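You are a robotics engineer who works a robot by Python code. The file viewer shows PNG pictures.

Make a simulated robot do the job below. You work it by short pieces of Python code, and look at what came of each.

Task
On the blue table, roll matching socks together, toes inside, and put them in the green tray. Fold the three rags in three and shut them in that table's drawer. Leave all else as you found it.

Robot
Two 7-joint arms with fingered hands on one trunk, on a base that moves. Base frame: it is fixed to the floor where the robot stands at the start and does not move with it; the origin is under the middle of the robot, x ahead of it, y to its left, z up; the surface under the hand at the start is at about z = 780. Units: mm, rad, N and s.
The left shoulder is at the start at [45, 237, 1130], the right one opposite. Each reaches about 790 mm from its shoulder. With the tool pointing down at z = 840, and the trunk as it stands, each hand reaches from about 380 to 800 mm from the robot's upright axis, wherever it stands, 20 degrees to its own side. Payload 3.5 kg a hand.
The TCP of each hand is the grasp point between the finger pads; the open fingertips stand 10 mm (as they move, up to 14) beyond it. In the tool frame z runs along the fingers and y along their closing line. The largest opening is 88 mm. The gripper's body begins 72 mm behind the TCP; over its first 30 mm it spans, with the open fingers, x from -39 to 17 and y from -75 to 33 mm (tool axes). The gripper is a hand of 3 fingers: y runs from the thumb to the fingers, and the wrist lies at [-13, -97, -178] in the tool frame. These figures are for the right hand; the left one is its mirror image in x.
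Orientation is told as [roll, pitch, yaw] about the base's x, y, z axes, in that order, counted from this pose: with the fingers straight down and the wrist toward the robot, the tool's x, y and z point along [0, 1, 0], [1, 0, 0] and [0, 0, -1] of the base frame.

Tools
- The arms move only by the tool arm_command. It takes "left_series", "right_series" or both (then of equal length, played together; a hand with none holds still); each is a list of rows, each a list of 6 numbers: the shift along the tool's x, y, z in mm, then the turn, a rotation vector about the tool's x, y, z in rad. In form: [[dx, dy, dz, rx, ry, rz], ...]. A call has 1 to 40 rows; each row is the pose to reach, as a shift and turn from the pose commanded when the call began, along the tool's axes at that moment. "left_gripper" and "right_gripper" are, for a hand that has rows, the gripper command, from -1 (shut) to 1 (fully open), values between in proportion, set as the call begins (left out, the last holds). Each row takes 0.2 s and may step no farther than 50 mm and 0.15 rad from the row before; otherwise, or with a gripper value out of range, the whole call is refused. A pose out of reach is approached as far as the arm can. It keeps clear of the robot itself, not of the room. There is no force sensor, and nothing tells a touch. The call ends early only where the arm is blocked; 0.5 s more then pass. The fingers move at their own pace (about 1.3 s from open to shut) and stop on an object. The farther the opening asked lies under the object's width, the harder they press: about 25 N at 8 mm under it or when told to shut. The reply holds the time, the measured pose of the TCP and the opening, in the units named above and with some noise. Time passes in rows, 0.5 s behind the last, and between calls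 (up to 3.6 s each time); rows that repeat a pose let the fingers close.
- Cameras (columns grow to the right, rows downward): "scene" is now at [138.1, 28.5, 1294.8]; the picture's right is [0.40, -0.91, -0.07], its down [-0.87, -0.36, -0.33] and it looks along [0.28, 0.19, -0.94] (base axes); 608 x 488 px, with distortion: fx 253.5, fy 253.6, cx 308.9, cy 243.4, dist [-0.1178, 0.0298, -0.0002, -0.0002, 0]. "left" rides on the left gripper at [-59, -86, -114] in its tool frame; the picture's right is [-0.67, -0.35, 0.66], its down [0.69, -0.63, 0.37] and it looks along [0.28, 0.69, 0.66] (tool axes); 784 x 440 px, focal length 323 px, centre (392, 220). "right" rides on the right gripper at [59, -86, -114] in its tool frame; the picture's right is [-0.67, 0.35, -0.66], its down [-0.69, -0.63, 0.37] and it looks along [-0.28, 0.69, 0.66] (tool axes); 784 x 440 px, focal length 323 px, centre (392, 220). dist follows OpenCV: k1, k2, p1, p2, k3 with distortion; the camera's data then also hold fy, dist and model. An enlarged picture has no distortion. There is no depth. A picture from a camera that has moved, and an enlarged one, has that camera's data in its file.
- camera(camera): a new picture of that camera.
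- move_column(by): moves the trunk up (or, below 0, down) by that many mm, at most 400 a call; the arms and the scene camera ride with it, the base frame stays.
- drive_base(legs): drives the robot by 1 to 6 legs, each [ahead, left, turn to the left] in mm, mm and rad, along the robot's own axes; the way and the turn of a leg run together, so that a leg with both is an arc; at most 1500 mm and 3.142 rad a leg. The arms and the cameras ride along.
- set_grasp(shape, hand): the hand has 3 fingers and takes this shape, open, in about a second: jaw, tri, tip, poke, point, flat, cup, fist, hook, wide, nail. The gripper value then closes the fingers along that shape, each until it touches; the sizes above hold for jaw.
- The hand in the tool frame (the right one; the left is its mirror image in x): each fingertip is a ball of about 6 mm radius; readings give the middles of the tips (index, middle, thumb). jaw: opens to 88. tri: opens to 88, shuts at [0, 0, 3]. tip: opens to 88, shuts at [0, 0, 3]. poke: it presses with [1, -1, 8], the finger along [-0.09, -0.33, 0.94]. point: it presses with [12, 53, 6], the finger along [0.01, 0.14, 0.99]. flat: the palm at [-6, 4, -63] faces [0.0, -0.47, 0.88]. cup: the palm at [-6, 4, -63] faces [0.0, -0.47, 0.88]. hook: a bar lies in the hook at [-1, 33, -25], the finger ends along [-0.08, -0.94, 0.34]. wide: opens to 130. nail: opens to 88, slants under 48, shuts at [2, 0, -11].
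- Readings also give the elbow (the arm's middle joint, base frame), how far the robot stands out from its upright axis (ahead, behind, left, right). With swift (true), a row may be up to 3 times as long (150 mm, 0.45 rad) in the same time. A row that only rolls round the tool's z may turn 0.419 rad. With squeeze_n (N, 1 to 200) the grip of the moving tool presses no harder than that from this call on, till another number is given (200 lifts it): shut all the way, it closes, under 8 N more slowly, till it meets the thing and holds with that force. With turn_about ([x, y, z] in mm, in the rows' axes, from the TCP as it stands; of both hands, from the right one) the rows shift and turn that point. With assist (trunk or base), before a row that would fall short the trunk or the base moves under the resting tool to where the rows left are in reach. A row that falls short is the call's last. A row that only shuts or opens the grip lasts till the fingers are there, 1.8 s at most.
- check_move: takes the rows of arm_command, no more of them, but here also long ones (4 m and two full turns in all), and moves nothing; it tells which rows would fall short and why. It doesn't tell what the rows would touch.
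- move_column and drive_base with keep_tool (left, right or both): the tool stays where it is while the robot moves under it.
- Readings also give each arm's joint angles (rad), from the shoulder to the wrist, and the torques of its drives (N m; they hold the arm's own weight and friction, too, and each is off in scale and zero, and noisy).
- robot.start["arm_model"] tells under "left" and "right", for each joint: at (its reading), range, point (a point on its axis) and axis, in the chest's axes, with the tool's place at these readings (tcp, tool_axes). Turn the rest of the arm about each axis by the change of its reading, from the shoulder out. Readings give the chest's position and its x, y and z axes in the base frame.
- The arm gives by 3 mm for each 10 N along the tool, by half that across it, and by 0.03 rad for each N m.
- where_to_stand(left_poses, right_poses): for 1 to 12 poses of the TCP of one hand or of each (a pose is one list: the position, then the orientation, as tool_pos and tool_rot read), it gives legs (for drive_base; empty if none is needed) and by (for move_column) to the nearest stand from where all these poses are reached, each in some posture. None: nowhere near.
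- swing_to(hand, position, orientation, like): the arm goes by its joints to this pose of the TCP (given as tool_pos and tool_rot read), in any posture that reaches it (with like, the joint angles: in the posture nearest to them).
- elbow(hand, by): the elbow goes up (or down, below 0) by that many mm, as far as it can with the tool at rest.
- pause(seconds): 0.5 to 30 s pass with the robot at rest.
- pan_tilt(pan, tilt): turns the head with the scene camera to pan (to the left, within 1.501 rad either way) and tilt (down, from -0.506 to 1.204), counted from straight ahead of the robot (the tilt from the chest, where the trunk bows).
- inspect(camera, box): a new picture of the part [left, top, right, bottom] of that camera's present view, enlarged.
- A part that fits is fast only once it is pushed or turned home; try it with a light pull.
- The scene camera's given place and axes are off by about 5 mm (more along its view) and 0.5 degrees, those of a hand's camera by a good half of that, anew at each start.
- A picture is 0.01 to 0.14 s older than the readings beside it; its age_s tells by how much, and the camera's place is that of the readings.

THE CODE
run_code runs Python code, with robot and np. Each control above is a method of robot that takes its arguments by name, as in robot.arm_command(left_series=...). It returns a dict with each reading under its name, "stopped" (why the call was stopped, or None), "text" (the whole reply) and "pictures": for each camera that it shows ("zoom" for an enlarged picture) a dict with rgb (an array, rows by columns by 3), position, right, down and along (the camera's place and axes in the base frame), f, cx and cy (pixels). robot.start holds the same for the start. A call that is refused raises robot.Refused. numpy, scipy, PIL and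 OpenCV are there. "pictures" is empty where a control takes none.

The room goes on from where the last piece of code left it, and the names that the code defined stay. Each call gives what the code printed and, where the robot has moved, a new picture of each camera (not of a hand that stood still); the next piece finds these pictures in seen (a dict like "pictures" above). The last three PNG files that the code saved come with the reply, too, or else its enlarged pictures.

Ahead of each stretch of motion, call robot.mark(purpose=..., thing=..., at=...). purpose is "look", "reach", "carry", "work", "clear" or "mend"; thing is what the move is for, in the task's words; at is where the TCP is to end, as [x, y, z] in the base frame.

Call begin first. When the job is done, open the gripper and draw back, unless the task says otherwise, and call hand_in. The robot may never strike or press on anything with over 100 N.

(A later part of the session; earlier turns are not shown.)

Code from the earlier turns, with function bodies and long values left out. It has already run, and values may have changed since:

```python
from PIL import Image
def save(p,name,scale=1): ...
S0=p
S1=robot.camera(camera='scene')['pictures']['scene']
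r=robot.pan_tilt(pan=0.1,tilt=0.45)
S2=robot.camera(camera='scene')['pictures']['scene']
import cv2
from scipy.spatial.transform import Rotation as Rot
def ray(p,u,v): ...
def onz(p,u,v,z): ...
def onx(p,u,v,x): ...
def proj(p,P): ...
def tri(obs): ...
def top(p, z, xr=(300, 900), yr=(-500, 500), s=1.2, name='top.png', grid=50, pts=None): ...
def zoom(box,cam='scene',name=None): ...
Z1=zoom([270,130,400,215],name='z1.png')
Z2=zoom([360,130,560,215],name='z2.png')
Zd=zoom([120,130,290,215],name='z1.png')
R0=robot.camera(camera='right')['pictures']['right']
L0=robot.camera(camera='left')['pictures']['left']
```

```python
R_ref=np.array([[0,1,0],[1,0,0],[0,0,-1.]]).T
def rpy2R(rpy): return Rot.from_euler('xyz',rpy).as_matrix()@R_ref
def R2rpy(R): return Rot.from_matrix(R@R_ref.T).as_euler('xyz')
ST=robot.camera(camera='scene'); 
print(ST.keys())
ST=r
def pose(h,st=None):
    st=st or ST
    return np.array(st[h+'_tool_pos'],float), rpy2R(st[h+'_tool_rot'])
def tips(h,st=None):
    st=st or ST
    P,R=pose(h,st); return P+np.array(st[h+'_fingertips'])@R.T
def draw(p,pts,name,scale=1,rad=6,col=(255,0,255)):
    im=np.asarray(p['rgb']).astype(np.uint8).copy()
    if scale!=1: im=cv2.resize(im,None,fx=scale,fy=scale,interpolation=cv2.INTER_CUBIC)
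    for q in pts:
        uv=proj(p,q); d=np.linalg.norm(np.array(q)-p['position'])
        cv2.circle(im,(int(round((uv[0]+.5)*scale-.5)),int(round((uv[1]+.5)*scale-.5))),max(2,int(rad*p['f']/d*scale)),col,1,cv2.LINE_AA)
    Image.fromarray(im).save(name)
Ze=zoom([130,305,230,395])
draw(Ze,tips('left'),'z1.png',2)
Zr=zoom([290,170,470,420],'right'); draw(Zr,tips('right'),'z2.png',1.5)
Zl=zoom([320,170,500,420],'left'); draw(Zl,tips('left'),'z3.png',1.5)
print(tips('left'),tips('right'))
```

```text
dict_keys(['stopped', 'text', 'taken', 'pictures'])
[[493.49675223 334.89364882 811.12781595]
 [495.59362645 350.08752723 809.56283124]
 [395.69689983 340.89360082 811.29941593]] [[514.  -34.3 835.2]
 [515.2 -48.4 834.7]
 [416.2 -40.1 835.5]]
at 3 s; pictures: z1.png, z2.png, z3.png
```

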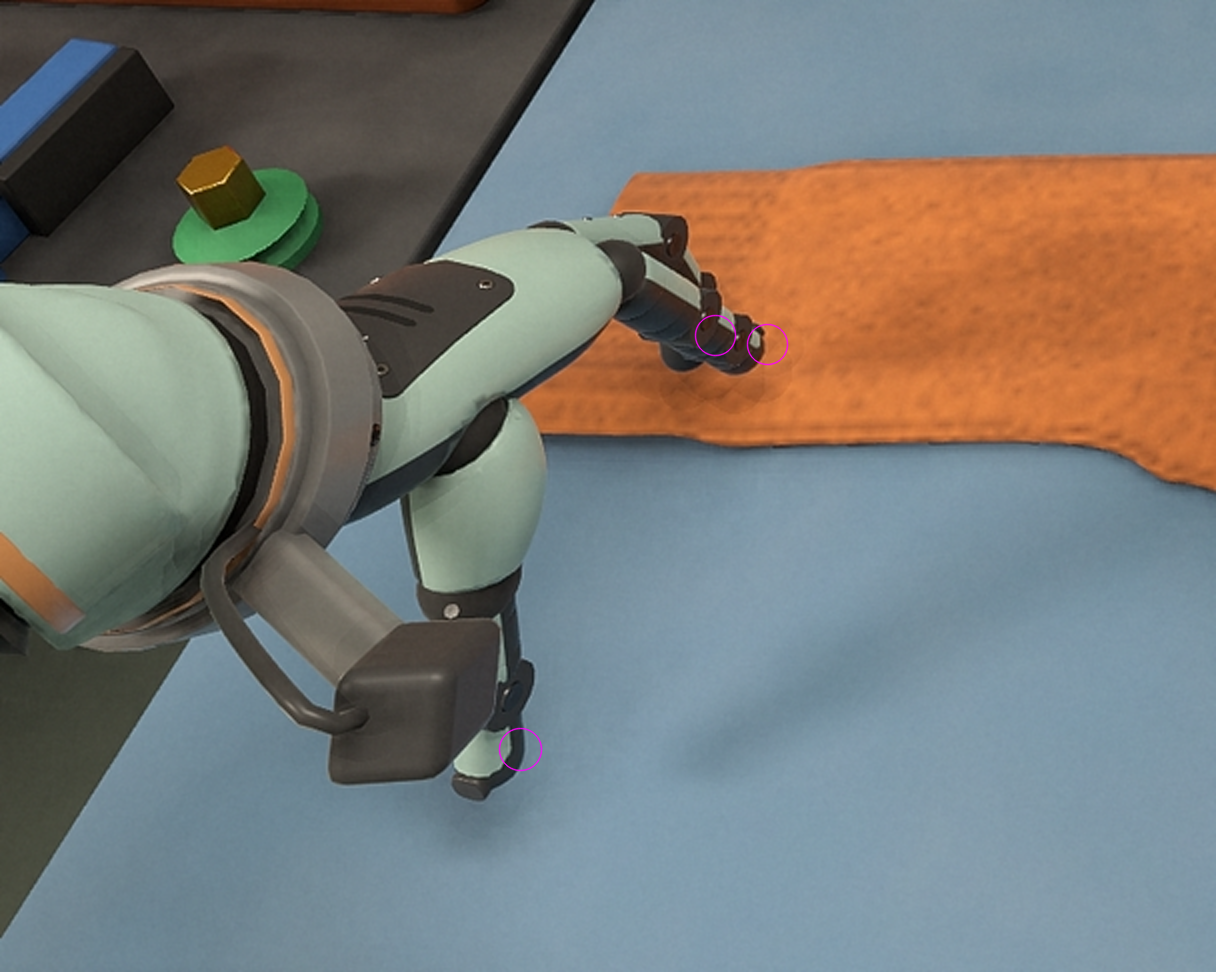

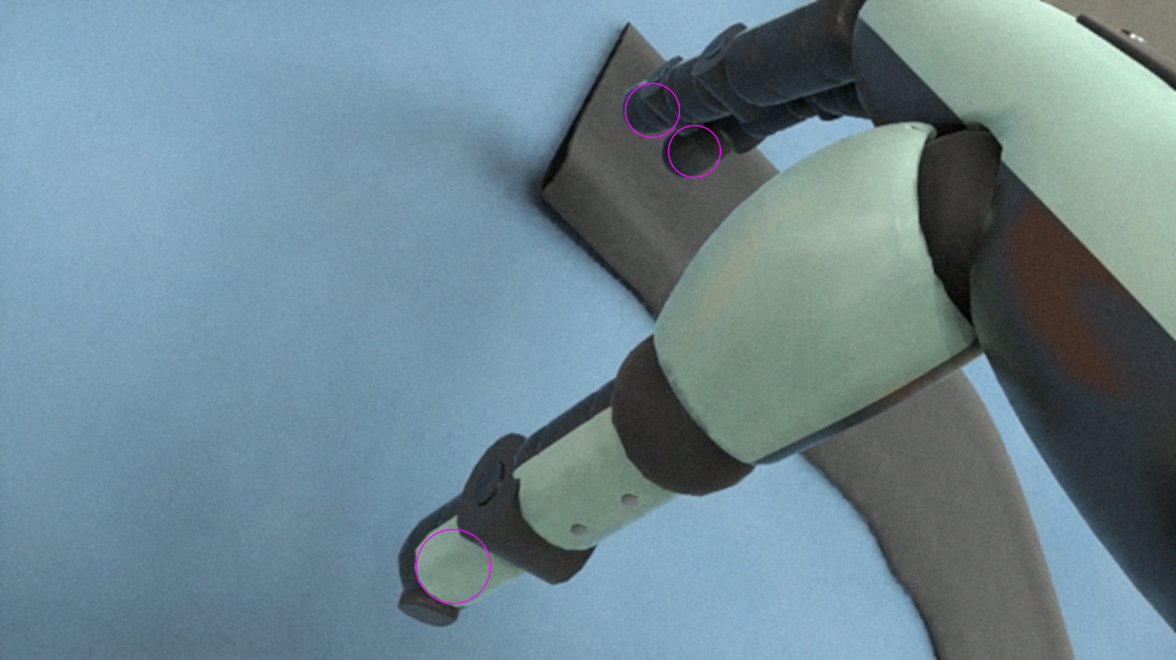

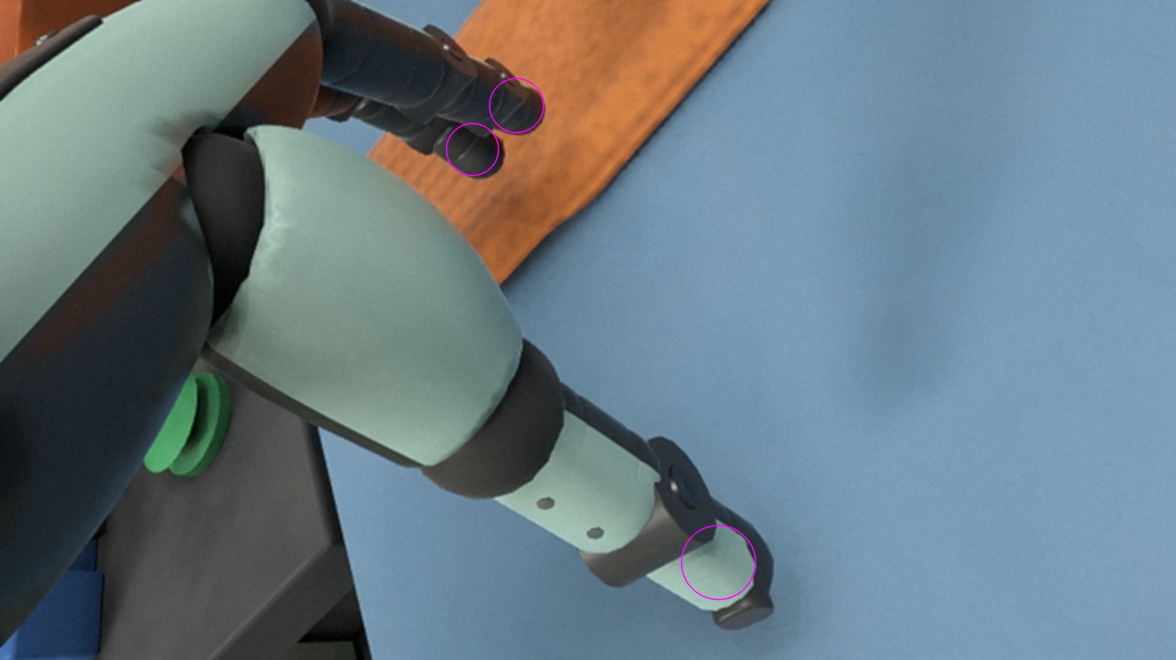

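```python
from scipy.optimize import least_squares
def axes(p): return np.stack([p['right'],p['down'],p['along']],1)
def corr(p,c,parent=None):
    A=axes(parent if parent is not None else p)
    Q=A@Rot.from_rotvec(c[3:6]).as_matrix()@A.T
    q=dict(p); q['position']=np.asarray(p['position'])+A@c[:3]
    for k in ('right','down','along'): q[k]=Q@np.asarray(p[k])
    return q
def t2px(p,u,v,xt): return proj(p,[xt-(v+.5)/1.2,500-(u+.5)/1.2,780])
names=['oA','oB','dfA','dfB','dnA','dnB','oc1','oc2','dc1','dc2','FL','FR']
o2=dict(zip(names,[(500,648),(540,615),(487,335),(527,299),(1013,632),(1057,602),(620,50),(621,142),(78,108),(90,198),(62,709),(1127,652)]))
o0=dict(zip(names,[(502,777),(541,744),(490,467),(529,434),(1010,764),(1052,735),(622,193),(623,280),(88,245),(100,330),(65,836),(1120,784)]))
oR=dict(oB=(550,615),dfA=(499,330),dfB=(538,294),oc1=(634,39),oc2=(636,133))
oL=dict(dc1=(90,95),dc2=(105,190))
OBS=[]
for n,uv in o2.items(): OBS.append(('s',S2,None,n,t2px(S2,*uv,900),1.))
for n,uv in o0.items(): OBS.append(('s',S0,None,n,t2px(S0,*uv,1000),1.))
for n,uv in oR.items(): OBS.append(('r',R0,None,n,t2px(R0,*uv,900),1.5))
for n,uv in oL.items(): OBS.append(('l',L0,None,n,t2px(L0,*uv,900),2.5))
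for n,uv in dict(oA=(296,712),oB=(314,667),dfA=(191,529),dfB=(211,496),dnA=(612,480),dnB=(620,454),oc1=(221,374),oc2=(238,403),FR=(673,456)).items(): OBS.append(('s',S1,None,n,(np.array(uv)+.5)/2-.5,1.))
FIX=[('s',Ze,S2,P,(np.array(uv)+.5)/2-.5,3.) for P,uv in zip(tips('left'),[(738,353),(682,350),(487,757)])]
FIX+=[('r',Zr,R0,P,np.array(uv)/1.5,3.) for P,uv in zip(tips('right'),[(650,107),(688,152),(440,570)])]
FIX+=[('l',Zl,L0,P,np.array(uv)/1.5,3.) for P,uv in zip(tips('left'),[(518,107),(478,152),(733,567)])]
X0=np.array([onz(S2,*t2px(S2,*o2[n],900),780)[:2] for n in names])
def res(x):
    C={'s':x[0:6],'r':x[6:12],'l':x[12:18]}; zt=x[18]; XY=x[19:].reshape(-1,2); out=[]
    for c,p,par,n,uv,sg in OBS:
        z=zt if n in('FL','FR') else zt+3
        out+=list((proj(corr(p,C[c],par),[*XY[names.index(n)],z])-uv)/sg)
    for c,p,par,P,uv,sg in FIX: out+=list((proj(corr(p,C[c],par),P)-uv)/sg)
    out+=list(x[0:3]/[5,5,8])+list(x[3:6]/.009)+list(x[6:9]/3)+list(x[9:12]/.005)+list(x[12:15]/3)+list(x[15:18]/.005)+[(zt-780)/10]
    return np.array(out)
sol=least_squares(res,np.r_[np.zeros(18),780,X0.ravel()],x_scale=np.r_[[1,1,1,.002,.002,.002]*3,np.ones(1+24)])
np.set_printoptions(suppress=True,precision=3,linewidth=160)
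print(sol.x[:19]); print(sol.fun.round(1)); print(dict(zip(names,sol.x[19:].reshape(-1,2).round().tolist())))
print(np.sqrt(np.diag(np.linalg.inv(sol.jac.T@sol.jac)))[:19])
CAL={'scene':sol.x[0:6],'right':sol.x[6:12],'left':sol.x[12:18]}
```

```text
[  4.003   0.775  -8.122   0.008   0.009  -0.      1.36   -0.09    1.036  -0.001  -0.001  -0.     -1.543  -0.392   1.019  -0.001   0.      0.001 777.563]
[ 0.3  0.2  0.4 -0.2  0.4 -0.   0.1  0.1  0.  -0.1 -0.2 -0.   0.   0.7  0.2  0.2  0.4  0.3  0.8  0.  -0.1 -0.  -0.4  0.3 -0.4  0.1  0.   0.1  0.   0.2  0.1
 -0.3 -0.3 -0.3  0.1 -0.2 -0.  -0.2  0.1 -0.2  0.  -0.3 -0.2  0.1  0.1  0.   0.1  0.5 -0.1 -0.  -0.1 -0.3  0.3  0.   0.   0.5 -0.  -0.1  0.   0.4 -0.4  0.4
 -0.2 -0.3 -0.   0.   0.2 -0.1 -0.1  0.6  0.6  0.1  0.4  0.3 -0.7 -0.4 -0.   0.2 -0.2 -0.8 -0.5  0.3  0.2 -0.6 -0.   0.1 -0.8  0.5  0.1 -0.3  0.6 -0.1  0.9
 -0.2  0.1 -0.4 -0.6  0.2  0.8  0.2 -1.   0.9  1.  -0.   0.5 -0.   0.3 -0.2 -0.2 -0.  -0.5 -0.1  0.3 -0.1  0.   0.2 -0.2]
{'oA': [360.0, 74.0], 'oB': [388.0, 40.0], 'dfA': [625.0, 83.0], 'dfB': [655.0, 50.0], 'dnA': [371.0, -358.0], 'dnB': [396.0, -395.0], 'oc1': [864.0, -30.0], 'oc2': [788.0, -31.0], 'dc1': [818.0, 426.0], 'dc2': [742.0, 415.0], 'FL': [312.0, 444.0], 'FR': [354.0, -456.0]}
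[1.724 1.753 1.008 0.003 0.002 0.001 0.81  0.888 1.176 0.004 0.004 0.004 0.853 0.996 1.37  0.004 0.004 0.005 2.182]
at 3 s; pictures: none, as the robot has not moved
```

```python
AM=robot.start['arm_model']
def fk(h,q,full=False):
    m=AM[h]; R=np.eye(3); t=np.zeros(3); pts=[]; axs=[]
    for i in range(7):
        a=np.array(m['axis'][i]); a=a/np.linalg.norm(a); p=np.array(m['point'][i])
        pts.append(R@p+t); axs.append(R@a)
        Ri=Rot.from_rotvec(a*(q[i]-m['at'][i])).as_matrix()
        t=R@(p-Ri@p)+t; R=R@Ri
    P=R@np.array(m['tcp'])+t; RT=R@np.array(m['tool_axes']).T
    return (P,RT,np.array(pts),np.array(axs)) if full else (P,RT)
def chest(st=None):
    st=st or ST; return np.array(st['chest position'],float),np.array(st['chest axes'],float).T
def ik(h,P,R,q0,ch=None,it=60,marg=0.03):
    c,A=ch or chest(); Pc=A.T@(np.array(P)-c); Rc=A.T@R
    rg=np.array(AM[h]['range']); lo=rg[:,0]+marg; hi=rg[:,1]-marg; q=np.clip(np.array(q0,float),lo,hi)
    for k in range(it):
        p,r,pts,axs=fk(h,q,True)
        e=np.r_[(Pc-p)/300,Rot.from_matrix(Rc@r.T).as_rotvec()]
        if np.linalg.norm(e)<1e-3: break
        J=np.vstack([np.cross(axs,p-pts).T/300,axs.T]); w=np.ones(7)
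        for _ in range(3):
            Jw=J*w; dq=w*(Jw.T@np.linalg.solve(Jw@Jw.T+2e-3*np.eye(6),e))
            bad=((q<=lo+1e-9)&(dq<0))|((q>=hi-1e-9)&(dq>0))
            if not bad.any(): break
            w[bad]=0
        dq*=min(1,0.4/max(1e-9,np.abs(dq).max())); q=np.clip(q+dq,lo,hi)
    p,r,pts,axs=fk(h,q,True)
    return q,np.linalg.norm(Pc-p),np.linalg.norm(Rot.from_matrix(Rc@r.T).as_rotvec()),pts@A.T+c
for h in ('left','right'):
    c,A=chest(); P,R,pts,axs=fk(h,ST[h+'_joint angles'],True); print(h,A@P+c,ST[h+'_tool_pos'],(pts@A.T+c).round())
def ori(yaw,pitch=0,lean=0):
    # degrees. yaw: heading of thumb->fingers line; pitch>0: fingers swing toward that heading (about tool x); lean>0: fingers swing to the left of it (about tool y)
    R=Rot.from_euler('z',yaw,degrees=True).as_matrix()@R_ref
    return R@Rot.from_euler('y',lean,degrees=True).as_matrix()@Rot.from_euler('x',-pitch,degrees=True).as_matrix()
print(ori(0,30)[:,2],ori(0,0,30)[:,2])
def PO(P,R): return [float(v) for v in P]+[float(v) for v in R2rpy(R)]
for nm,L,Rr in [('OF',[PO([826,-60,790],ori(-90,0,40))],[PO([670,-345,790],ori(40))]),
               ('OF0',[PO([826,-60,790],ori(0))],[PO([670,-345,790],ori(40))]),
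               ('OF1',[PO([826,-60,790],ori(-45))],[PO([670,-345,790],ori(40))]),
               ('DF',[PO([782,390,790],ori(-90,0,40))],[PO([665,90,790],ori(40))]),
               ('DF0',[PO([782,390,790],ori(0))],[PO([665,90,790],ori(40))]),
               ('ON',[PO([528,385,790],ori(-90,0,40))],[PO([400,85,790],ori(40))])]:
    print(nm,robot.where_to_stand(left_poses=L,right_poses=Rr)['text'])
```

```text
left [442.318 340.401 815.489] [445.2, 341.0, 812.8] [[  61.  173. 1116.]
 [  45.  237. 1130.]
 [  91.  307. 1164.]
 [ 218.  467. 1224.]
 [ 274.  443. 1150.]
 [ 345.  353.  993.]
 [ 378.  353.  949.]]
right [462.741 -40.209 839.821] [465.4, -39.3, 837.2] [[  61. -173. 1116.]
 [  84. -234. 1134.]
 [ 169. -265. 1140.]
 [ 376. -312. 1141.]
 [ 392. -227. 1099.]
 [ 365.  -53. 1017.]
 [ 399.  -53.  974.]]
[ 0.5    0.    -0.866] [ 0.     0.5   -0.866]
OF legs: [[75.0, 0.0, 0.0], [0.0, 0.0, -0.262]]
by: -200.0
OF0 legs: [[75.0, -150.0, 0.0], [0.0, 0.0, -0.262]]
by: -200.0
OF1 legs: [[150.0, -225.0, 0.0], [0.0, 0.0, -0.524]]
by: -100.0
DF legs: [[75.0, 150.0, 0.0]]
by: -200.0
DF0 legs: [[75.0, 75.0, 0.0]]
by: -200.0
ON legs: []
by: -100.0
at 3 s; pictures: scene
```

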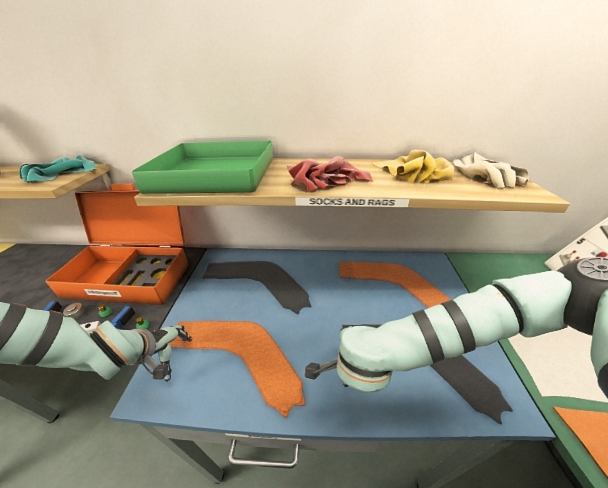

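```python
def cal(p,cam='scene',parent=None): return corr(p,CAL[cam],parent)
c0,c1,c2=cal(S0),cal(S1),cal(S2)
h2=lambda u,v:((u+.5)/2-.5,(v+.5)/2-.5)
print('shelf FR top',tri([(c1,*h2(574,82)),(c2,*h2(1138,407))]))
print('shelf FR bot',tri([(c1,*h2(574,101)),(c2,*h2(1131,424))]))
print('label right top',tri([(c1,*h2(262,152)),(c2,*h2(818,399))]))
print('handle l',tri([(c1,*h2(250,856)),(c2,*h2(463,920)),(c0,*h2(577,498))]))
print('handle r',tri([(c1,*h2(371,764)),(c2,*h2(589,930)),(c0,*h2(680,531))]))
for z in (1080,1090,1100): print(z,[onz(c2,*h2(*uv),z).round() for uv in [(270,393),(818,399),(1138,407),(560,316),(760,318)]])
for z in (200,300,400): print('base',z,[onz(c0,*h2(*uv),z).round() for uv in [(500,625),(570,573),(615,577),(790,650),(850,740)]])
print('legs',onz(c0,*h2(548,535),0).round(),onz(c0,*h2(852,645),0).round())
from scipy.spatial.transform import Slerp
from scipy.interpolate import PchipInterpolator
CMD={h:pose(h) for h in('left','right')}
def upd(r,sync=()):
    global ST
    ST=r
    for h in ('left','right'):
        P,R=pose(h)
        if h in sync: CMD[h]=(P,R)
    if r.get('stopped'): print('STOPPED:',r['stopped'])
    return r
def show(hs=('left','right')):
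    for h in hs:
        P,R=pose(h); dP=P-CMD[h][0]; dR=Rot.from_matrix(R@CMD[h][1].T).as_rotvec()
        print(h,P,'rpy',np.degrees(ST[h+'_tool_rot']).round(0),'err',dP.round(1),dR.round(3),'gap',ST[h+'_finger_gap'],'elbow',ST[h+'_elbow'],'q',np.round(ST[h+'_joint angles'],2))
def showb(): print('base',ST['robot x, y, heading'],'chest',ST['chest position'],np.degrees(np.arcsin(ST['chest axes'][2][0])).round(1),'travel',ST['trunk travel left (down, up)'],'out',ST['stands out'],'head',ST['head pan, tilt'],'t',ST['time'])
def dense(start,wps,smooth=True,m=40):
    Ps=[np.array(start[0],float)]; Rs=[start[1]]
    for w in wps: Ps.append(np.array(w[0],float)); Rs.append(w[1] if w[1] is not None else Rs[-1])
    Ps=np.array(Ps); rr=Rot.from_matrix(np.array(Rs))
    d=[max(np.linalg.norm(Ps[i+1]-Ps[i]),250*(rr[i+1]*rr[i].inv()).magnitude(),1e-3) for i in range(len(Ps)-1)]
    s=np.r_[0,np.cumsum(d)]
    t=np.concatenate([np.linspace(s[i],s[i+1],m,endpoint=False) for i in range(len(d))]+[[s[-1]]])
    P=PchipInterpolator(s,Ps)(t) if smooth and len(Ps)>2 else np.stack([np.interp(t,s,Ps[:,k]) for k in range(3)],1)
    return P,Slerp(s,rr)(t)
def plan(wl,wr,v=35,w=0.12,smooth=True,ease=True,hold=0,vend=None):
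    D={h:dense(CMD[h],wp,smooth) for h,wp in(('left',wl),('right',wr)) if wp}
    if len(D)==2 and len(wl)!=len(wr):
        n=max(len(x[0]) for x in D.values())
        for h,(P,R) in list(D.items()):
            u=np.linspace(0,len(P)-1,n); D[h]=(np.stack([np.interp(u,np.arange(len(P)),P[:,k]) for k in range(3)],1),Slerp(np.arange(len(P)),R)(u))
    cost=np.max([np.maximum(np.linalg.norm(np.diff(P,axis=0),axis=1)/v,(R[1:]*R[:-1].inv()).magnitude()/w) for P,R in D.values()],0)+1e-9
    c=np.r_[0,np.cumsum(cost)]; T=c[-1]
    if ease and T>1.5:
        cm=(c[1:]+c[:-1])/2
        cost=cost/np.minimum(1,np.minimum(np.sqrt(cm/0.6)+.05,np.sqrt((T-cm)/0.9)+.05)); c=np.r_[0,np.cumsum(cost)]; T=c[-1]
    n=max(1,int(np.ceil(T-1e-6))); u=np.interp(np.arange(1,n+1)*T/n,c,np.arange(len(c))); u=np.r_[u,[u[-1]]*hold]
    out={}
    for h,(P,R) in D.items():
        idx=np.arange(len(P)); out[h]=(np.stack([np.interp(u,idx,P[:,k]) for k in range(3)],1),Slerp(idx,R)(np.clip(u,0,idx[-1])).as_matrix())
    return out
def rows(h,P,R):
    P0,R0=CMD[h]
    return [[float(x) for x in np.r_[R0.T@(p-P0),Rot.from_matrix(R0.T@r).as_rotvec()]] for p,r in zip(P,R)]
def chk(wl=None,wr=None,**kw):
    pl=plan(wl,wr,**kw); a={h+'_series':rows(h,*pl[h])[:40] for h in pl}
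    t=robot.check_move(**a)['text']; print(len(list(pl.values())[0][0]),'rows:',t); return t
def run(pl,lg=None,rg=None,quiet=False,**kw):
    n=len(list(pl.values())[0][0])
    for i in range(0,n,40):
        a={h+'_series':rows(h,pl[h][0][i:i+40],pl[h][1][i:i+40]) for h in pl}
        if i==0:
            if lg is not None: a['left_gripper']=float(lg)
            if rg is not None: a['right_gripper']=float(rg)
        r=robot.arm_command(**a,**kw); upd(r); bad=bool(r.get('stopped'))
        for h in pl:
            j=min(n,i+40)-1; CMD[h]=(pl[h][0][j],pl[h][1][j])
            P,R=pose(h)
            if np.linalg.norm(P-CMD[h][0])>12 or Rot.from_matrix(R@CMD[h][1].T).magnitude()>0.1: bad=True; print('OFF',h,(P-CMD[h][0]).round(1))
        if bad:
            print(r['text'][:400])
            for h in pl: CMD[h]=pose(h)
            show(list(pl)); raise RuntimeError('move ended short')
    if not quiet: show(list(pl))
    return r
def go(wl=None,wr=None,lg=None,rg=None,v=35,w=0.12,smooth=True,ease=True,hold=0,quiet=False,**kw):
    return run(plan(wl,wr,v,w,smooth,ease,hold),lg,rg,quiet,**kw)
def G(mm): return float(np.clip(mm/44-1,-1,1))
def cam(c='scene'): return cal(robot.camera(camera=c)['pictures'][c],c)
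def zm(box,c='scene',name=None):
    par=robot.camera(camera=c)['pictures'][c]; p=cal(zoom(box,c),c,par)
    if name: save(p,name)
    return p
def zat(P,r=150,c='scene',name=None,sc=1):
    p=cam(c); uv=proj(p,P); d=np.linalg.norm(np.array(P)-p['position']); k=r*p['f']/d
    H,W=p['rgb'].shape[:2]; kx=k*W/H
    q=zm([max(0,uv[0]-kx),max(0,uv[1]-k),min(W,uv[0]+kx),min(H,uv[1]+k)],c)
    if name: save(q,name,sc)
    return q
showb()
```

```text
shelf FR top (array([ 693.4, -532.1, 1116.5]), [0.7, 0.7])
shelf FR bot (array([ 683.5, -525.7, 1099.4]), [0.2, 0.2])
label right top (array([ 682.1, -161.6, 1110.4]), [0.5, 0.5])
handle l (array([284.7, 178.5, 728.1]), [2.2, 0.6, 2.4])
handle r (array([290.5,  51.4, 722.8]), [3.1, 1.3, 2.5])
1080 [array([ 727.,  530., 1080.]), array([ 747., -183., 1080.]), array([ 775., -616., 1080.]), array([1059.,  193., 1080.]), array([1074., -159., 1080.])]
1090 [array([ 706.,  510., 1090.]), array([ 725., -176., 1090.]), array([ 752., -593., 1090.]), array([1026.,  186., 1090.]), array([1040., -153., 1090.])]
1100 [array([ 685.,  490., 1100.]), array([ 704., -168., 1100.]), array([ 729., -569., 1100.]), array([ 992.,  179., 1100.]), array([1006., -146., 1100.])]
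base 200 [array([ 88., 355., 200.]), array([252., 263., 200.]), array([283., 168., 200.]), array([ 282., -231.,  200.]), array([ 159., -400.,  200.])]
base 300 [array([ 93., 325., 300.]), array([242., 241., 300.]), array([269., 155., 300.]), array([ 269., -208.,  300.]), array([ 157., -362.,  300.])]
base 400 [array([ 97., 295., 400.]), array([231., 219., 400.]), array([256., 141., 400.]), array([ 256., -185.,  400.]), array([ 155., -324.,  400.])]
legs [342. 405.   0.] [ 377. -417.    0.]
base [-1.6, 0.0, 0.004] chest [25.3, 1.1, 1121.7] 10.0 travel [-200.0, 255.0] out [530.0, 230.0, 550.0, 380.0] head [0.099, 0.45] t 3.4
at 3 s; pictures: none, as the robot has not moved
```

```python
robot.mark(purpose="reach",thing="far orange sock",at=[670,-345,790])
upd(robot.move_column(by=-200,keep_tool='both'),sync=('left','right')); show(); showb()
```

```text
left [445.2 339.3 813.2] rpy [-0.  0.  0.] err [0. 0. 0.] [0. 0. 0.] gap 87.8 elbow [161.0, 512.0, 1145.0] q [-0.34  2.02  0.26  2.33  1.06 -0.81  1.58]
right [465.3 -39.1 837.8] rpy [0. 0. 0.] err [0. 0. 0.] [0. 0. 0.] gap 87.5 elbow [399.0, -322.0, 1112.0] q [ 1.95  0.82 -1.62  2.24 -2.72  1.73 -1.71]
base [-1.6, 0.0, 0.004] chest [56.3, 1.0, 1043.5] 16.1 travel [-129.0, 326.0] out [530.0, 240.0, 590.0, 390.0] head [0.099, 0.45] t 5.2
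at 5 s; pictures: scene
```

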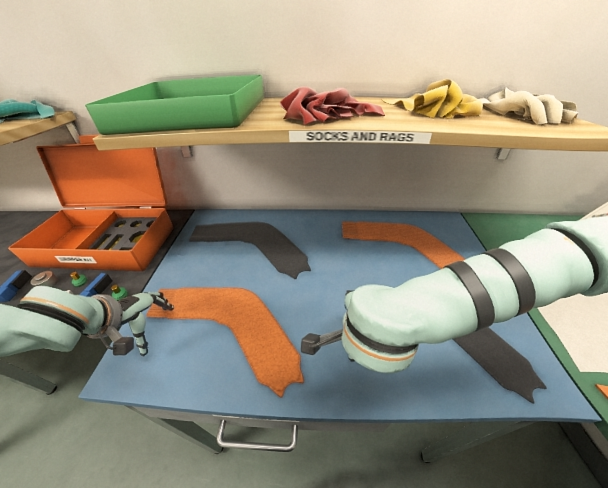

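```python
print(ST['text'][:300])
c3=cam(); print(c3['position'],c2['position'])
Y1=zm([70,60,280,170],name='z1.png'); Y2=zm([265,70,405,155],name='z2.png'); Y3=zm([375,65,600,165],name='z3.png')
```

```text
time: 5.2
left_tool_pos: [445.2, 339.3, 813.2]
left_tool_rot: [-0.004, 0.002, 0.0]
left_finger_gap: 87.8
left_shape: jaw
left_fingertips: [[-6.1, 48.3, 1.6], [9.1, 50.4, 3.1], [-0.1, -49.5, 1.6]]
left_joint angles: [-0.339, 2.016, 0.257, 2.327, 1.056, -0.808, 1.576]
left_joint torques: [4.85, 6.45, 
[ 227.46     5.859 1248.935] [ 173.693    6.06  1344.059]
at 5 s; pictures: z1.png, z2.png, z3.png
```

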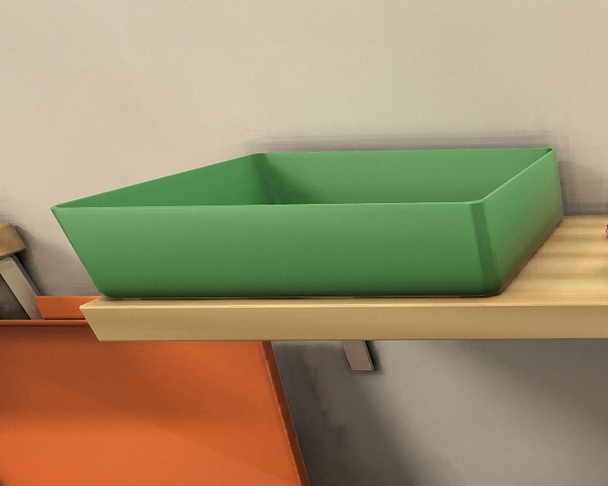

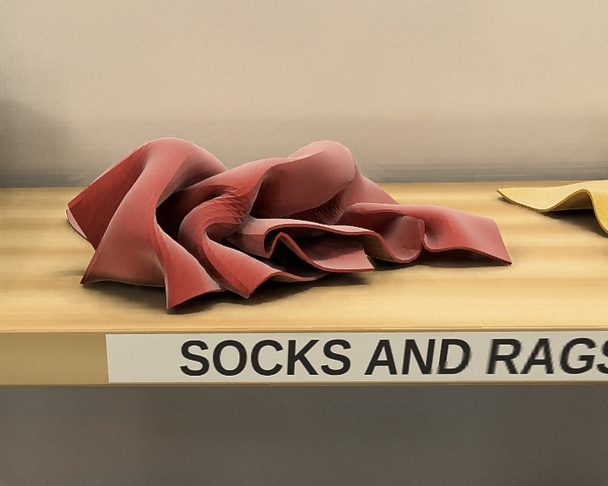

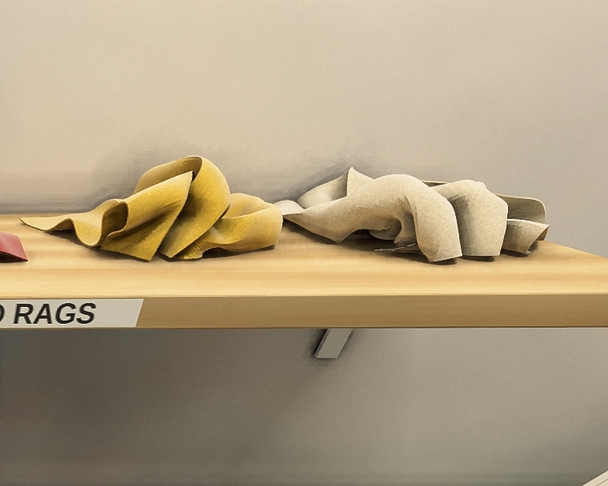

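```python
print(ST['text'][-700:])
z1,z2,zd=cal(Z1,'scene',S2),cal(Z2,'scene',S2),cal(Zd,'scene',S2)
for n,a,b in [('shelf FL top',(66,330),(80,307)),('shelf FL bot',(79,359),(100,339)),('tray FL',(54,241),(52,208)),('tray FR',(478,244),(477,203)),('tray BR',(543,149),(552,149)),('tray BL',(233,149),(256,154))]:
    print(n,tri([(zd,*a),(Y1,*b)]))
for n,a,b in [('label TL',(119,364),(106,334)),('label BL',(121,400),(108,381)),('red1',(97,305),(81,283)),('red2',(174,340),(168,309)),('red3',(242,327),(247,297)),('red4',(352,300),(374,268)),('red5',(474,289),(511,263)),('red6',(459,248),(494,220)),('yel1',(468,200),(498,190))]:
    print(n,tri([(z1,*a),(Y2,*b)]))
for n,a,b in [('y0',(33,231),(20,219)),('y1',(179,210),(192,171)),('y2',(144,285),(149,261)),('y3',(163,284),(168,258)),('w1',(332,191),(351,167)),('w2',(394,292),(430,261)),('w3',(419,287),(461,255)),('w4',(453,287),(500,254))]:
    print(n,tri([(z2,*a),(Y3,*b)]))
```

```text
hand out of reach, approached as far as the arm can: row 1
right_tool_pos: [465.3, -39.1, 837.8]
right_tool_rot: [0.0, 0.0, 0.0]
right_finger_gap: 87.5
right_shape: jaw
right_fingertips: [[5.0, 48.6, 2.0], [-9.1, 49.8, 2.5], [-0.8, -49.2, 1.7]]
right_joint angles: [1.951, 0.822, -1.62, 2.238, -2.721, 1.73, -1.714]
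right_joint torques: [13.24, 4.32, 3.76, 0.37, -0.5, -0.16, 0.15]
right_elbow: [399.0, -322.0, 1112.0]
trunk travel left (down, up): [-129.0, 326.0]
robot x, y, heading: [-1.6, 0.0, 0.004]
stands out: [530.0, 240.0, 590.0, 390.0]
chest position: [56.3, 1.0, 1043.5]
chest axes: [[0.9607, -0.0003, -0.2775], [0.0, 1.0, -0.0009], [0.2775, 0.0009, 0.9607]]
head pan, tilt: [0.099, 0.45]
shelf FL top (array([ 640.4,  450.2, 1119.6]), [0.2, 0.2])
shelf FL bot (array([ 642.2,  452.1, 1097.8]), [0.4, 0.4])
tray FL (array([ 653.3,  442.1, 1174.7]), [0.3, 0.3])
tray FR (array([ 664.6,  171.3, 1174.3]), [0.1, 0.1])
tray BR (array([ 906.8,  183.9, 1174.2]), [0.2, 0.2])
tray BL (array([ 891.4,  453.6, 1175. ]), [0.1, 0.1])
label TL (array([ 653.6,   80.1, 1118.5]), [0.3, 0.3])
label BL (array([ 653. ,   80.2, 1100.4]), [0.1, 0.1])
red1 (array([ 716.4,  100.2, 1120.8]), [0.2, 0.2])
red2 (array([ 672.3,   56.8, 1122.7]), [0.0, 0.0])
red3 (array([ 689.8,   25.6, 1122.6]), [0.1, 0.1])
red4 (array([ 714. ,  -27.3, 1127.8]), [0.3, 0.3])
red5 (array([ 749.1,  -90.9, 1121.3]), [0.2, 0.2])
red6 (array([ 777.4,  -85. , 1132.6]), [0.3, 0.3])
yel1 (array([ 887.5, -103. , 1123.9]), [0.2, 0.2])
y0 (array([ 885.4, -103. , 1124.1]), [0.2, 0.2])
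y1 (array([ 788.6, -210.5, 1174.3]), [0.1, 0.1])
y2 (array([ 749. , -183.6, 1121.1]), [0.4, 0.4])
y3 (array([ 748.1, -197.9, 1123.2]), [0.6, 0.6])
w1 (array([ 924.9, -404.5, 1158. ]), [0.1, 0.1])
w2 (array([ 746.2, -386.1, 1121.7]), [0.6, 0.6])
w3 (array([ 747.3, -405.2, 1125.9]), [0.0, 0.0])
w4 (array([ 747.6, -431.7, 1126.5]), [0.1, 0.1])
at 5 s; pictures: none, as the robot has not moved
```

```python
ZT=779.
def tops(cs,z=782,r=190,**kw):
    ps=[cam()]+[zat([c[0],c[1],z],r) for c in cs]
    return top(ps,z,**kw)
XR=(300,920); YR=(-480,480)
raw=tops([(480,230),(740,230),(480,-220),(740,-200)],r=230,xr=XR,yr=YR,s=1.3,name='top.png')
```

```text
at 5 s; pictures: top.png
```

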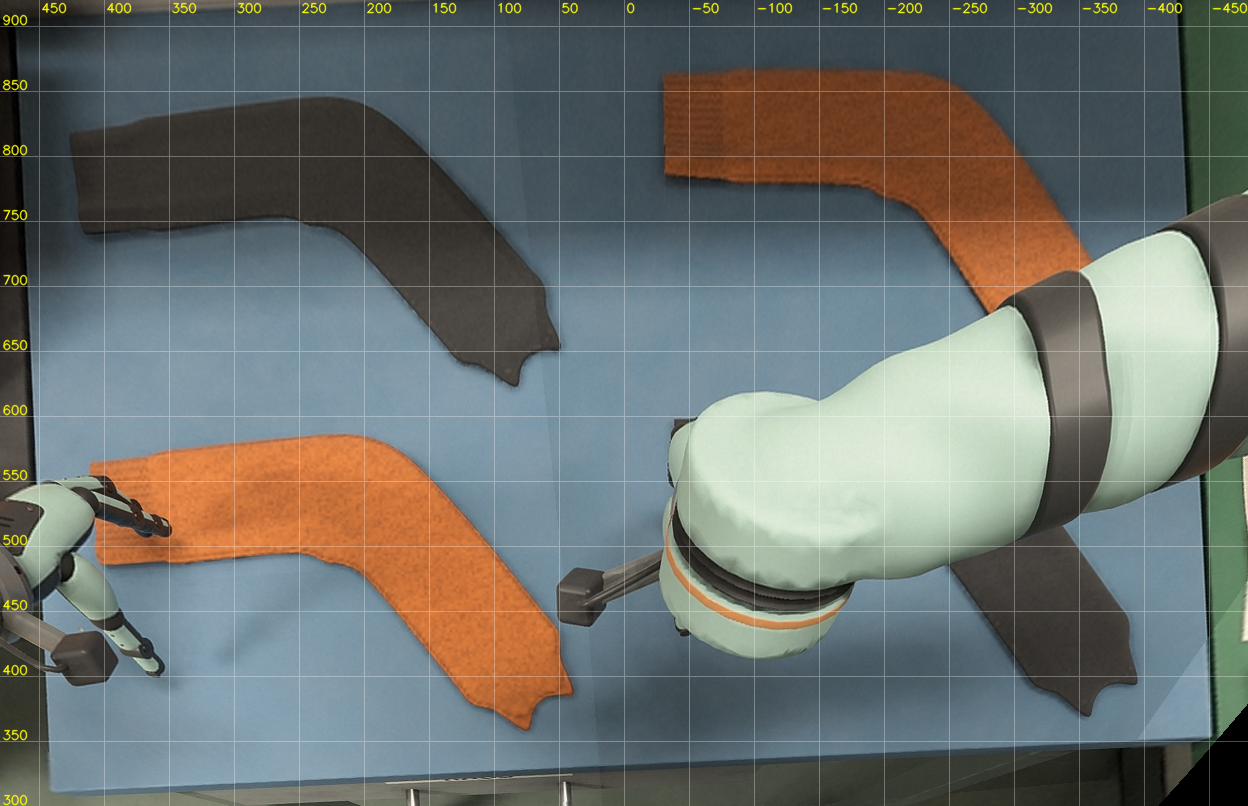

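```python
def chest_at(bx,by,th,b):
    pit=np.radians(10+0.086*(-b)); c=np.array([27+0.436*(-b),1,1121.7+1.1*b])
    Rz=Rot.from_euler('z',th).as_matrix()
    return Rz@c+[bx,by,0],Rz@Rot.from_euler('y',pit).as_matrix()
def follow(h,wps,ch,q0=None,start=None,verbose=True):
    q=np.array(q0 if q0 is not None else ST[h+'_joint angles'])
    for k,w in enumerate(wps):
        c,A=ch; P,R=fk(h,q); 
        Pd,Rd=dense((A@P+c,A@R),[w],m=12)
        for p,r in zip(Pd,Rd.as_matrix()): q,e,er,pts=ik(h,p,r,q,ch)
        if verbose: print(h,np.round(w[0]),'err',round(e,1),round(er,3),'q',q.round(2),'elb',pts[3].round(),'wr',pts[5].round())
    return q
for b in (-71,-130):
    ch=chest_at(80,-10,-.25,b); print(b)
    follow('left',[([824,-62,790],ori(0))],ch); follow('left',[([824,-62,790],ori(0,0,-15))],ch)
    follow('right',[([679,-334,790],ori(38))],ch)
    ch=chest_at(0,60,0,b)
    follow('left',[([528,376,790],ori(5))],ch)
    follow('right',[([410,91,790],ori(43))],ch)
```

```text
-71
left [824 -62 790] err 162.2 0.218 q [-1.12  2.54  1.21  1.73  1.26 -0.82  1.76] elb [ 477.  326. 1134.] wr [ 630.  112. 1019.]
left [824 -62 790] err 147.4 0.143 q [-1.12  2.54  1.16  1.7   1.19 -0.6   1.86] elb [ 477.  326. 1133.] wr [ 637.  124. 1008.]
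right [ 679 -334  790] err 52.9 0.291 q [ 2.14  1.03 -2.28  1.55 -1.52  0.18 -2.97] elb [ 340. -464. 1156.] wr [ 569. -407.  990.]
left [528 376 790] err 0.0 0.0 q [-0.75  2.48  0.52  2.    0.93 -0.6   1.95] elb [ 271.  491. 1180.] wr [430. 380. 968.]
right [410  91 790] err 0.0 0.0 q [ 1.83  0.73 -1.66  2.24 -2.76  1.24 -2.03] elb [ 411. -246. 1068.] wr [348.  16. 968.]
-130
left [824 -62 790] err 114.2 0.192 q [-1.12  2.54  1.44  1.69  1.38 -1.04  1.7 ] elb [ 508.  315. 1054.] wr [657.  79. 983.]
left [824 -62 790] err 93.8 0.126 q [-1.12  2.54  1.4   1.65  1.35 -0.81  1.75] elb [ 508.  315. 1052.] wr [668.  90. 972.]
right [ 679 -334  790] err 29.1 0.256 q [ 2.4   1.15 -2.31  1.72 -1.53  0.29 -2.97] elb [ 334. -479. 1123.] wr [ 567. -396.  976.]
left [528 376 790] err 0.2 0.0 q [-0.29  2.28  0.39  2.16  1.29 -0.77  1.65] elb [ 240.  525. 1126.] wr [430. 380. 968.]
right [410  91 790] err 0.1 0.001 q [ 2.02  0.8  -1.52  2.36 -2.61  1.38 -2.08] elb [ 432. -250. 1038.] wr [348.  16. 968.]
at 5 s; pictures: none, as the robot has not moved
```

```python
rng=np.random.default_rng(0)
def margin(h,q):
    rg=np.array(AM[h]['range']); return float(np.min(np.minimum(q-rg[:,0],rg[:,1]-q)))
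def sols(h,P,R,ch=None,n=60):
    rg=np.array(AM[h]['range']); out=[]
    for k in range(n):
        q,e,er,pts=ik(h,P,R,rng.uniform(rg[:,0],rg[:,1]),ch,it=80)
        if e<1 and er<.01 and all(np.abs(q-o[0]).max()>.5 for o in out): out.append((q,pts))
    out.sort(key=lambda o:-margin(h,o[0])); return out
def psols(h,P,R,ch=None,n=60,k=8):
    print(h,P)
    for q,pts in sols(h,P,R,ch,n)[:k]: print('  q',q.round(2),'m',round(margin(h,q),2),'elb',pts[3].round())
import time; t=time.time()
ch=chest_at(80,-10,-.25,-130)
psols('left',[824,-62,790],ori(0),ch); psols('right',[679,-334,790],ori(38),ch)
ch=chest_at(0,60,0,-130)
psols('left',[528,376,790],ori(5),ch); psols('right',[410,91,790],ori(43),ch)
print(time.time()-t)
```

```text
left [824, -62, 790]
  q [ 1.54  0.64 -0.77  1.27  1.19 -1.81  1.58] m 1.04 elb [570. 183. 904.]
  q [ 2.13  0.78 -1.89  1.28 -2.13  1.15 -2.07] m 0.68 elb [ 571.  174. 1058.]
  q [ 2.16  0.77 -1.95  1.28  1.66 -1.1   1.69] m 0.61 elb [ 569.  169. 1066.]
  q [ 1.36  0.15  0.01  1.26  0.54 -2.01  1.15] m 0.55 elb [520.  88. 824.]
  q [ 1.41 -0.1   0.4   1.26  2.04  1.89  2.76] m 0.24 elb [489.  28. 827.]
  q [ 1.46 -0.19  0.56  1.27 -0.06 -1.81  0.71] m 0.21 elb [478.   7. 835.]
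  q [ 2.42 -0.23  2.5   1.27  1.16  0.7   2.73] m 0.06 elb [ 452.  -60. 1051.]
  q [ 2.29 -0.34  2.2   1.28 -1.32 -0.9  -0.02] m 0.06 elb [ 444.  -72. 1012.]
right [679, -334, 790]
  q [ 1.23  0.74 -0.32  1.48  1.7  -1.74  0.24] m 1.03 elb [ 357. -464.  847.]
  q [ 2.11  1.13 -1.93  1.5   2.37 -0.66 -0.25] m 0.49 elb [ 355. -489. 1067.]
  q [ 1.43  1.03 -0.83  1.5  -1.99  1.29  2.57] m 0.43 elb [ 345. -507.  927.]
  q [ 2.05  1.15 -1.83  1.51 -1.21  0.71  2.59] m 0.41 elb [ 352. -495. 1055.]
  q [ 1.33 -0.01  0.62  1.49  1.2  -2.57  0.11] m 0.3 elb [ 410. -276.  806.]
  q [ 2.36 -0.11  2.36  1.5  -0.7  -1.65 -1.37] m 0.21 elb [ 445. -185. 1053.]
  q [1.23 0.18 0.34 1.48 2.71 2.41 1.53] m 0.15 elb [ 394. -332.  793.]
  q [ 1.62 -0.25  1.16  1.5   0.59 -2.48 -0.38] m 0.15 elb [ 433. -201.  867.]
left [528, 376, 790]
  q [-0.49  2.18  0.64  2.15 -2.29  0.9  -2.02] m 0.36 elb [ 234.  544. 1100.]
  q [-0.85  2.11  1.04  2.13  1.34 -1.01  1.56] m 0.3 elb [ 230.  557. 1075.]
  q [ 0.7   1.46 -0.25  2.23  1.45 -1.58  1.48] m 0.28 elb [230. 583. 936.]
  q [ 1.12  1.71 -0.82  2.26 -2.46  1.27 -2.31] m 0.26 elb [ 231.  581. 1016.]
  q [ 2.1   1.76 -1.93  2.27  1.27 -1.07  1.59] m 0.24 elb [ 237.  567. 1068.]
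  q [ 2.05  1.76 -1.87  2.27 -2.45  1.08 -2.13] m 0.24 elb [ 237.  568. 1066.]
  q [ 1.17 -0.21  0.87  2.26  0.74 -2.7   0.43] m 0.16 elb [337. 202. 763.]
  q [ 2.54 -0.08  2.44  2.25 -0.61 -1.24 -1.42] m 0.13 elb [ 375.  134. 1105.]
right [410, 91, 790]
  q [ 1.13  0.29 -0.68  2.33  2.68  2.55  2.79] m 0.18 elb [ 361. -188.  766.]
  q [ 2.67  0.62 -2.15  2.35 -2.58  0.74 -1.3 ] m 0.17 elb [ 370. -164. 1191.]
  q [ 1.89  0.79 -1.39  2.36  1.36 -1.51  1.81] m 0.15 elb [ 434. -256. 1003.]
  q [ 1.65  0.72 -1.16  2.35 -2.81  1.76 -2.48] m 0.06 elb [ 431. -257.  935.]
  q [ 2.94  0.39 -2.39  2.34  0.46 -0.5   2.78] m 0.03 elb [ 312.  -91. 1232.]
5.652825832366943
at 5 s; pictures: none, as the robot has not moved
```

```python
def track(h,wps,ch,q0,m=8,cent=True):
    q=np.array(q0,float); rg=np.array(AM[h]['range']); mid=rg.mean(1); half=(rg[:,1]-rg[:,0])/2; log=[]
    c,A=ch
    for k,w in enumerate(wps):
        P,R=fk(h,q); Pd,Rd=dense((A@P+c,A@R),[w],m=m)
        for p,r in zip(Pd[1:],Rd.as_matrix()[1:]):
            if cent:
                pp,rr,pts,axs=fk(h,q,True); J=np.vstack([np.cross(axs,pp-pts).T/300,axs.T]); n=np.linalg.svd(J)[2][-1]
                g=((q-mid)/half)**7/half
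                ez=(pts@A.T+c)[3,2]; de=(A@np.cross(axs[:3],pts[3]-pts[:3]).T)[2]; g[:3]-=de*max(0,980-ez)/3e4
                q=q-n*np.clip(n@g*.6,-.1,.1)
            q,e,er,pts=ik(h,p,r,q,ch)
        log.append((e,er,margin(h,q),q.copy(),pts))
    return log
def plog(log,wps=None):
    for i,(e,er,m,q,pts) in enumerate(log): print('  ',i,'err',round(e,1),round(er,2),'m',round(m,2),q.round(2),'elb',pts[3].round(),'wr',pts[5].round())
qA=[1.89,0.79,-1.39,2.3,1.36,-1.51,1.81]; qB=[2.0,0.75,-1.6,2.3,-2.6,1.3,-2.0]
cyc=[([400,82,795],ori(43,0)),([400,82,795],ori(43,30)),([440,120,810],ori(43,-60)),([520,200,810],ori(60,30)),([535,240,810],ori(80,-60)),([535,300,820],ori(95,30)),([530,380,820],ori(95,-60))]
for base in [(0,60,0,-70),(-60,100,0,-70),(0,200,0,-70),(-40,250,0.0,0)]:
    ch=chest_at(*base); print(base)
    for q0 in (qA,qB): plog(track('right',cyc,ch,q0)); print()
```

```text
(0, 60, 0, -70)
   0 err 0.3 0.0 m 0.22 [ 1.64  0.75 -1.48  2.29  1.12 -1.42  1.73] elb [ 403. -269. 1023.] wr [338.   7. 973.]
   1 err 0.0 0.0 m 0.07 [ 1.35  0.83 -1.6   2.44  0.2  -1.41  1.95] elb [ 368. -315.  952.] wr [282. -45. 901.]
   2 err 0.0 0.0 m 0.15 [ 1.99  0.12 -1.71  0.97  2.71 -1.97  1.06] elb [ 399.  -62. 1065.] wr [526. 183. 983.]
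   3 err 0.1 0.0 m 0.74 [ 1.38  0.56 -1.26  1.77  0.55 -0.65  1.07] elb [ 391. -238.  935.] wr [445.  44. 916.]
   4 err 92.8 0.28 m 0.03 [ 1.99 -0.37 -0.65  0.06  1.26 -2.03  0.16] elb [ 319.   53. 1048.] wr [ 532.  244. 1018.]
   5 err 26.0 0.05 m 0.03 [ 1.73 -0.24  0.05  0.06  1.7  -1.28 -1.19] elb [ 364.   -6. 1002.] wr [594. 145. 920.]
   6 err 221.0 0.52 m 0.11 [ 1.91 -0.29 -0.6   0.47  1.12 -2.19  0.29] elb [ 341.   31. 1037.] wr [ 508.  262. 1071.]

   0 err 0.1 0.0 m 0.1 [ 1.92  0.74 -1.75  2.29 -2.77  1.19 -1.91] elb [ 409. -243. 1095.] wr [338.   7. 973.]
   1 err 43.0 0.22 m 0.03 [ 0.6   0.75 -0.67  2.33 -2.83  0.92 -2.97] elb [ 226. -352.  819.] wr [ 346. -105.  902.]
   2 err 27.2 0.29 m 0.03 [ 2.02  0.32 -1.71  1.22 -1.68  1.75 -2.97] elb [ 412. -112. 1091.] wr [ 526.  137. 1005.]
   3 err 0.1 0.0 m 0.03 [ 1.23  0.49 -1.07  1.77 -2.83  0.74 -2.72] elb [ 370. -233.  892.] wr [445.  44. 916.]
   4 err 109.3 0.87 m 0.03 [ 2.32  0.15 -2.01  1.1  -1.65  1.26 -2.97] elb [ 374.  -46. 1157.] wr [ 509.  185. 1052.]
   5 err 0.0 0.0 m 0.32 [ 2.06  0.08 -2.24  0.9  -1.97 -0.8  -1.85] elb [ 394.  -52. 1072.] wr [563. 129. 926.]
   6 err 182.2 0.42 m 0.03 [ 2.36 -0.29 -2.54  0.47 -2.83 -1.69  0.05] elb [ 320.   48. 1103.] wr [ 510.  260. 1064.]

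(-60, 100, 0, -70)
   0 err 0.0 0.0 m 0.33 [ 1.59  0.91 -1.43  2.18  1.15 -1.2   1.41] elb [ 324. -275. 1028.] wr [338.   7. 973.]
   1 err 0.0 0.0 m 0.18 [ 1.19  1.   -1.35  2.33  0.19 -1.02  1.65] elb [ 268. -328.  948.] wr [282. -45. 901.]
   2 err 0.0 0.0 m 0.13 [ 1.95  0.13 -1.75  0.73  2.74 -2.07  0.88] elb [ 340.  -26. 1052.] wr [526. 183. 983.]
   3 err 0.1 0.0 m 0.9 [ 1.39  0.63 -1.22  1.62  0.82 -0.44  0.69] elb [ 330. -218.  947.] wr [445.  44. 916.]
   4 err 99.9 0.31 m 0.21 [ 1.77 -0.19 -0.58  0.47  1.2  -2.28  0.29] elb [ 303.   37. 1009.] wr [ 504.  242. 1023.]
   5 err 0.2 0.0 m 0.3 [ 1.5  -0.1  -0.19  0.49  1.8  -1.36 -0.96] elb [315. -15. 945.] wr [563. 129. 926.]
   6 err 189.3 0.48 m 0.13 [ 1.87 -0.27 -0.64  0.47  1.07 -2.14  0.15] elb [ 286.   64. 1027.] wr [ 459.  292. 1052.]

   0 err 0.0 0.0 m 0.25 [ 1.87  0.91 -1.74  2.18 -2.61  0.98 -2.1 ] elb [ 332. -254. 1094.] wr [338.   7. 973.]
   1 err 22.1 0.12 m 0.03 [ 0.63  0.77 -0.63  2.24 -2.83  0.9  -2.97] elb [ 175. -317.  828.] wr [314. -77. 903.]
   2 err 46.5 0.44 m 0.03 [ 2.05  0.46 -1.81  1.21 -1.67  1.65 -2.97] elb [ 354. -112. 1111.] wr [ 509.  112. 1020.]
   3 err 0.1 0.0 m 0.11 [ 1.53  0.67 -1.42  1.62 -2.75  0.34 -2.25] elb [ 342. -215.  986.] wr [445.  44. 916.]
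   4 err 157.0 1.02 m 0.03 [ 2.39  0.27 -2.11  1.11 -1.68  1.15 -2.97] elb [ 314.  -36. 1187.] wr [ 488.  173. 1094.]
   5 err 0.2 0.0 m 0.25 [ 1.92  0.04 -2.31  0.5  -2.06 -1.1  -1.54] elb [ 335.  -15. 1025.] wr [562. 129. 926.]
   6 err 168.2 0.38 m 0.03 [ 2.31 -0.28 -2.54  0.47 -2.83 -1.67 -0.04] elb [ 267.   83. 1093.] wr [ 461.  290. 1046.]

(0, 200, 0, -70)
   0 err 0.2 0.0 m 0.03 [ 0.7   0.91 -0.54  2.48  1.33 -1.73  1.06] elb [ 248. -244.  865.] wr [338.   7. 973.]
   1 err 10.8 0.02 m 0.03 [ 0.04  0.12 -0.    2.48  1.18 -1.45 -0.1 ] elb [ 52. -75. 737.] wr [292. -48. 892.]
   2 err 0.1 0.0 m 0.31 [ 1.56  0.55 -1.19  1.51  2.55 -2.5   1.52] elb [409. -80. 986.] wr [526. 183. 983.]
   3 err 0.0 0.0 m 0.52 [ 0.82  0.68 -0.63  2.    1.14 -0.85  0.22] elb [ 286. -183.  840.] wr [445.  44. 916.]
   4 err 0.1 0.0 m 0.24 [ 1.89 -0.16 -1.46  0.34  2.28 -2.22  0.25] elb [ 361.  144. 1021.] wr [566. 342. 983.]
   5 err 0.2 0.0 m 0.72 [ 1.23  0.45 -0.8   1.36  2.14 -1.06 -0.69] elb [374. -85. 895.] wr [563. 129. 926.]
   6 err 100.7 0.25 m 0.03 [ 2.01 -0.37 -0.57  0.06  1.15 -2.02 -0.05] elb [ 319.  193. 1055.] wr [ 531.  386. 1030.]

   0 err 4.2 0.01 m 0.03 [ 2.04  1.23 -2.1   2.48 -2.83  0.81 -1.89] elb [ 334. -225. 1141.] wr [344.   7. 973.]
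   1 err 12.1 0.03 m 0.03 [ 0.2   0.97 -0.4   2.48 -2.83  0.75 -2.97] elb [ 123. -279.  850.] wr [296. -54. 893.]
   2 err 34.7 0.3 m 0.03 [ 1.96  0.75 -1.71  1.63 -1.83  1.74 -2.97] elb [ 407. -102. 1109.] wr [ 525.  141. 1013.]
   3 err 0.1 0.0 m 0.05 [ 1.32  1.01 -1.3   2.01 -2.81  0.38 -2.33] elb [ 347. -219.  977.] wr [445.  44. 916.]
   4 err 96.4 0.78 m 0.03 [ 2.45  0.34 -2.24  1.45 -1.63  1.09 -2.97] elb [ 369.   45. 1209.] wr [ 509.  236. 1047.]
   5 err 0.1 0.0 m 0.32 [ 2.08  0.5  -2.24  1.37 -2.   -0.82 -2.1 ] elb [ 414.  -30. 1114.] wr [563. 129. 926.]
   6 err 69.4 0.14 m 0.03 [ 2.25 -0.37 -2.54  0.33 -2.83 -1.91 -0.14] elb [ 315.  197. 1066.] wr [ 499.  415. 1035.]

(-40, 250, 0.0, 0)
   0 err 0.0 0.0 m 0.37 [ 1.27  1.26 -1.57  2.15  0.88 -0.7   1.03] elb [ 230. -224. 1106.] wr [338.   7. 973.]
   1 err 0.0 0.0 m 0.38 [ 0.46  1.23 -0.91  2.13 -0.14 -0.29  1.31] elb [ 118. -257. 1004.] wr [282. -45. 901.]
   2 err 0.2 0.0 m 0.34 [ 1.75  0.45 -1.97  1.11  2.53 -1.66  0.61] elb [ 348.   11. 1131.] wr [526. 183. 983.]
   3 err 0.1 0.0 m 0.84 [ 1.4   0.91 -1.73  1.58  1.29  0.23  0.02] elb [ 299. -142. 1080.] wr [445.  44. 916.]
   4 err 44.4 0.11 m 0.03 [ 1.72 -0.24 -2.54  0.1  -1.15  1.85  1.79] elb [ 286.  182. 1054.] wr [ 524.  335. 1005.]
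   5 err 14.4 0.03 m 0.03 [ 1.44  0.08 -1.6   0.06 -0.55  1.57  0.82] elb [ 315.   93. 1017.] wr [582. 132. 919.]
   6 err 85.6 0.26 m 0.13 [ 2.04 -0.27 -2.44  0.47 -0.91  1.54  1.97] elb [ 274.  216. 1135.] wr [ 468.  413. 1058.]

   0 err 0.0 0.0 m 0.14 [ 1.49  1.24 -1.84  2.14 -2.72  0.59 -2.22] elb [ 248. -210. 1139.] wr [338.   7. 973.]
   1 err 0.0 0.0 m 0.03 [ 0.29  1.11 -0.68  2.12 -2.83  0.31 -2.69] elb [  89. -247.  967.] wr [282. -45. 901.]
   2 err 82.8 0.49 m 0.03 [ 1.94  0.7  -2.09  1.42 -1.71  1.37 -2.97] elb [ 334.  -45. 1204.] wr [ 509.  122. 1048.]
   3 err 0.1 0.0 m 0.33 [ 1.24  0.91 -1.49  1.58 -2.54 -0.08 -2.41] elb [ 283. -154. 1047.] wr [444.  44. 916.]
   4 err 74.5 0.23 m 0.03 [ 1.76 -0.16 -2.54  0.06 -2.83 -2.13 -0.11] elb [ 300.  167. 1071.] wr [ 553.  302. 1045.]
   5 err 14.4 0.03 m 0.03 [ 1.45  0.08 -2.12  0.06 -2.23 -1.57 -1.41] elb [ 313.   87. 1008.] wr [582. 132. 919.]
   6 err 116.0 0.23 m 0.03 [ 1.89 -0.37 -2.54  0.06 -2.83 -2.04 -0.22] elb [ 262.  223. 1087.] wr [ 477.  413. 1076.]
at 5 s; pictures: none, as the robot has not moved
```

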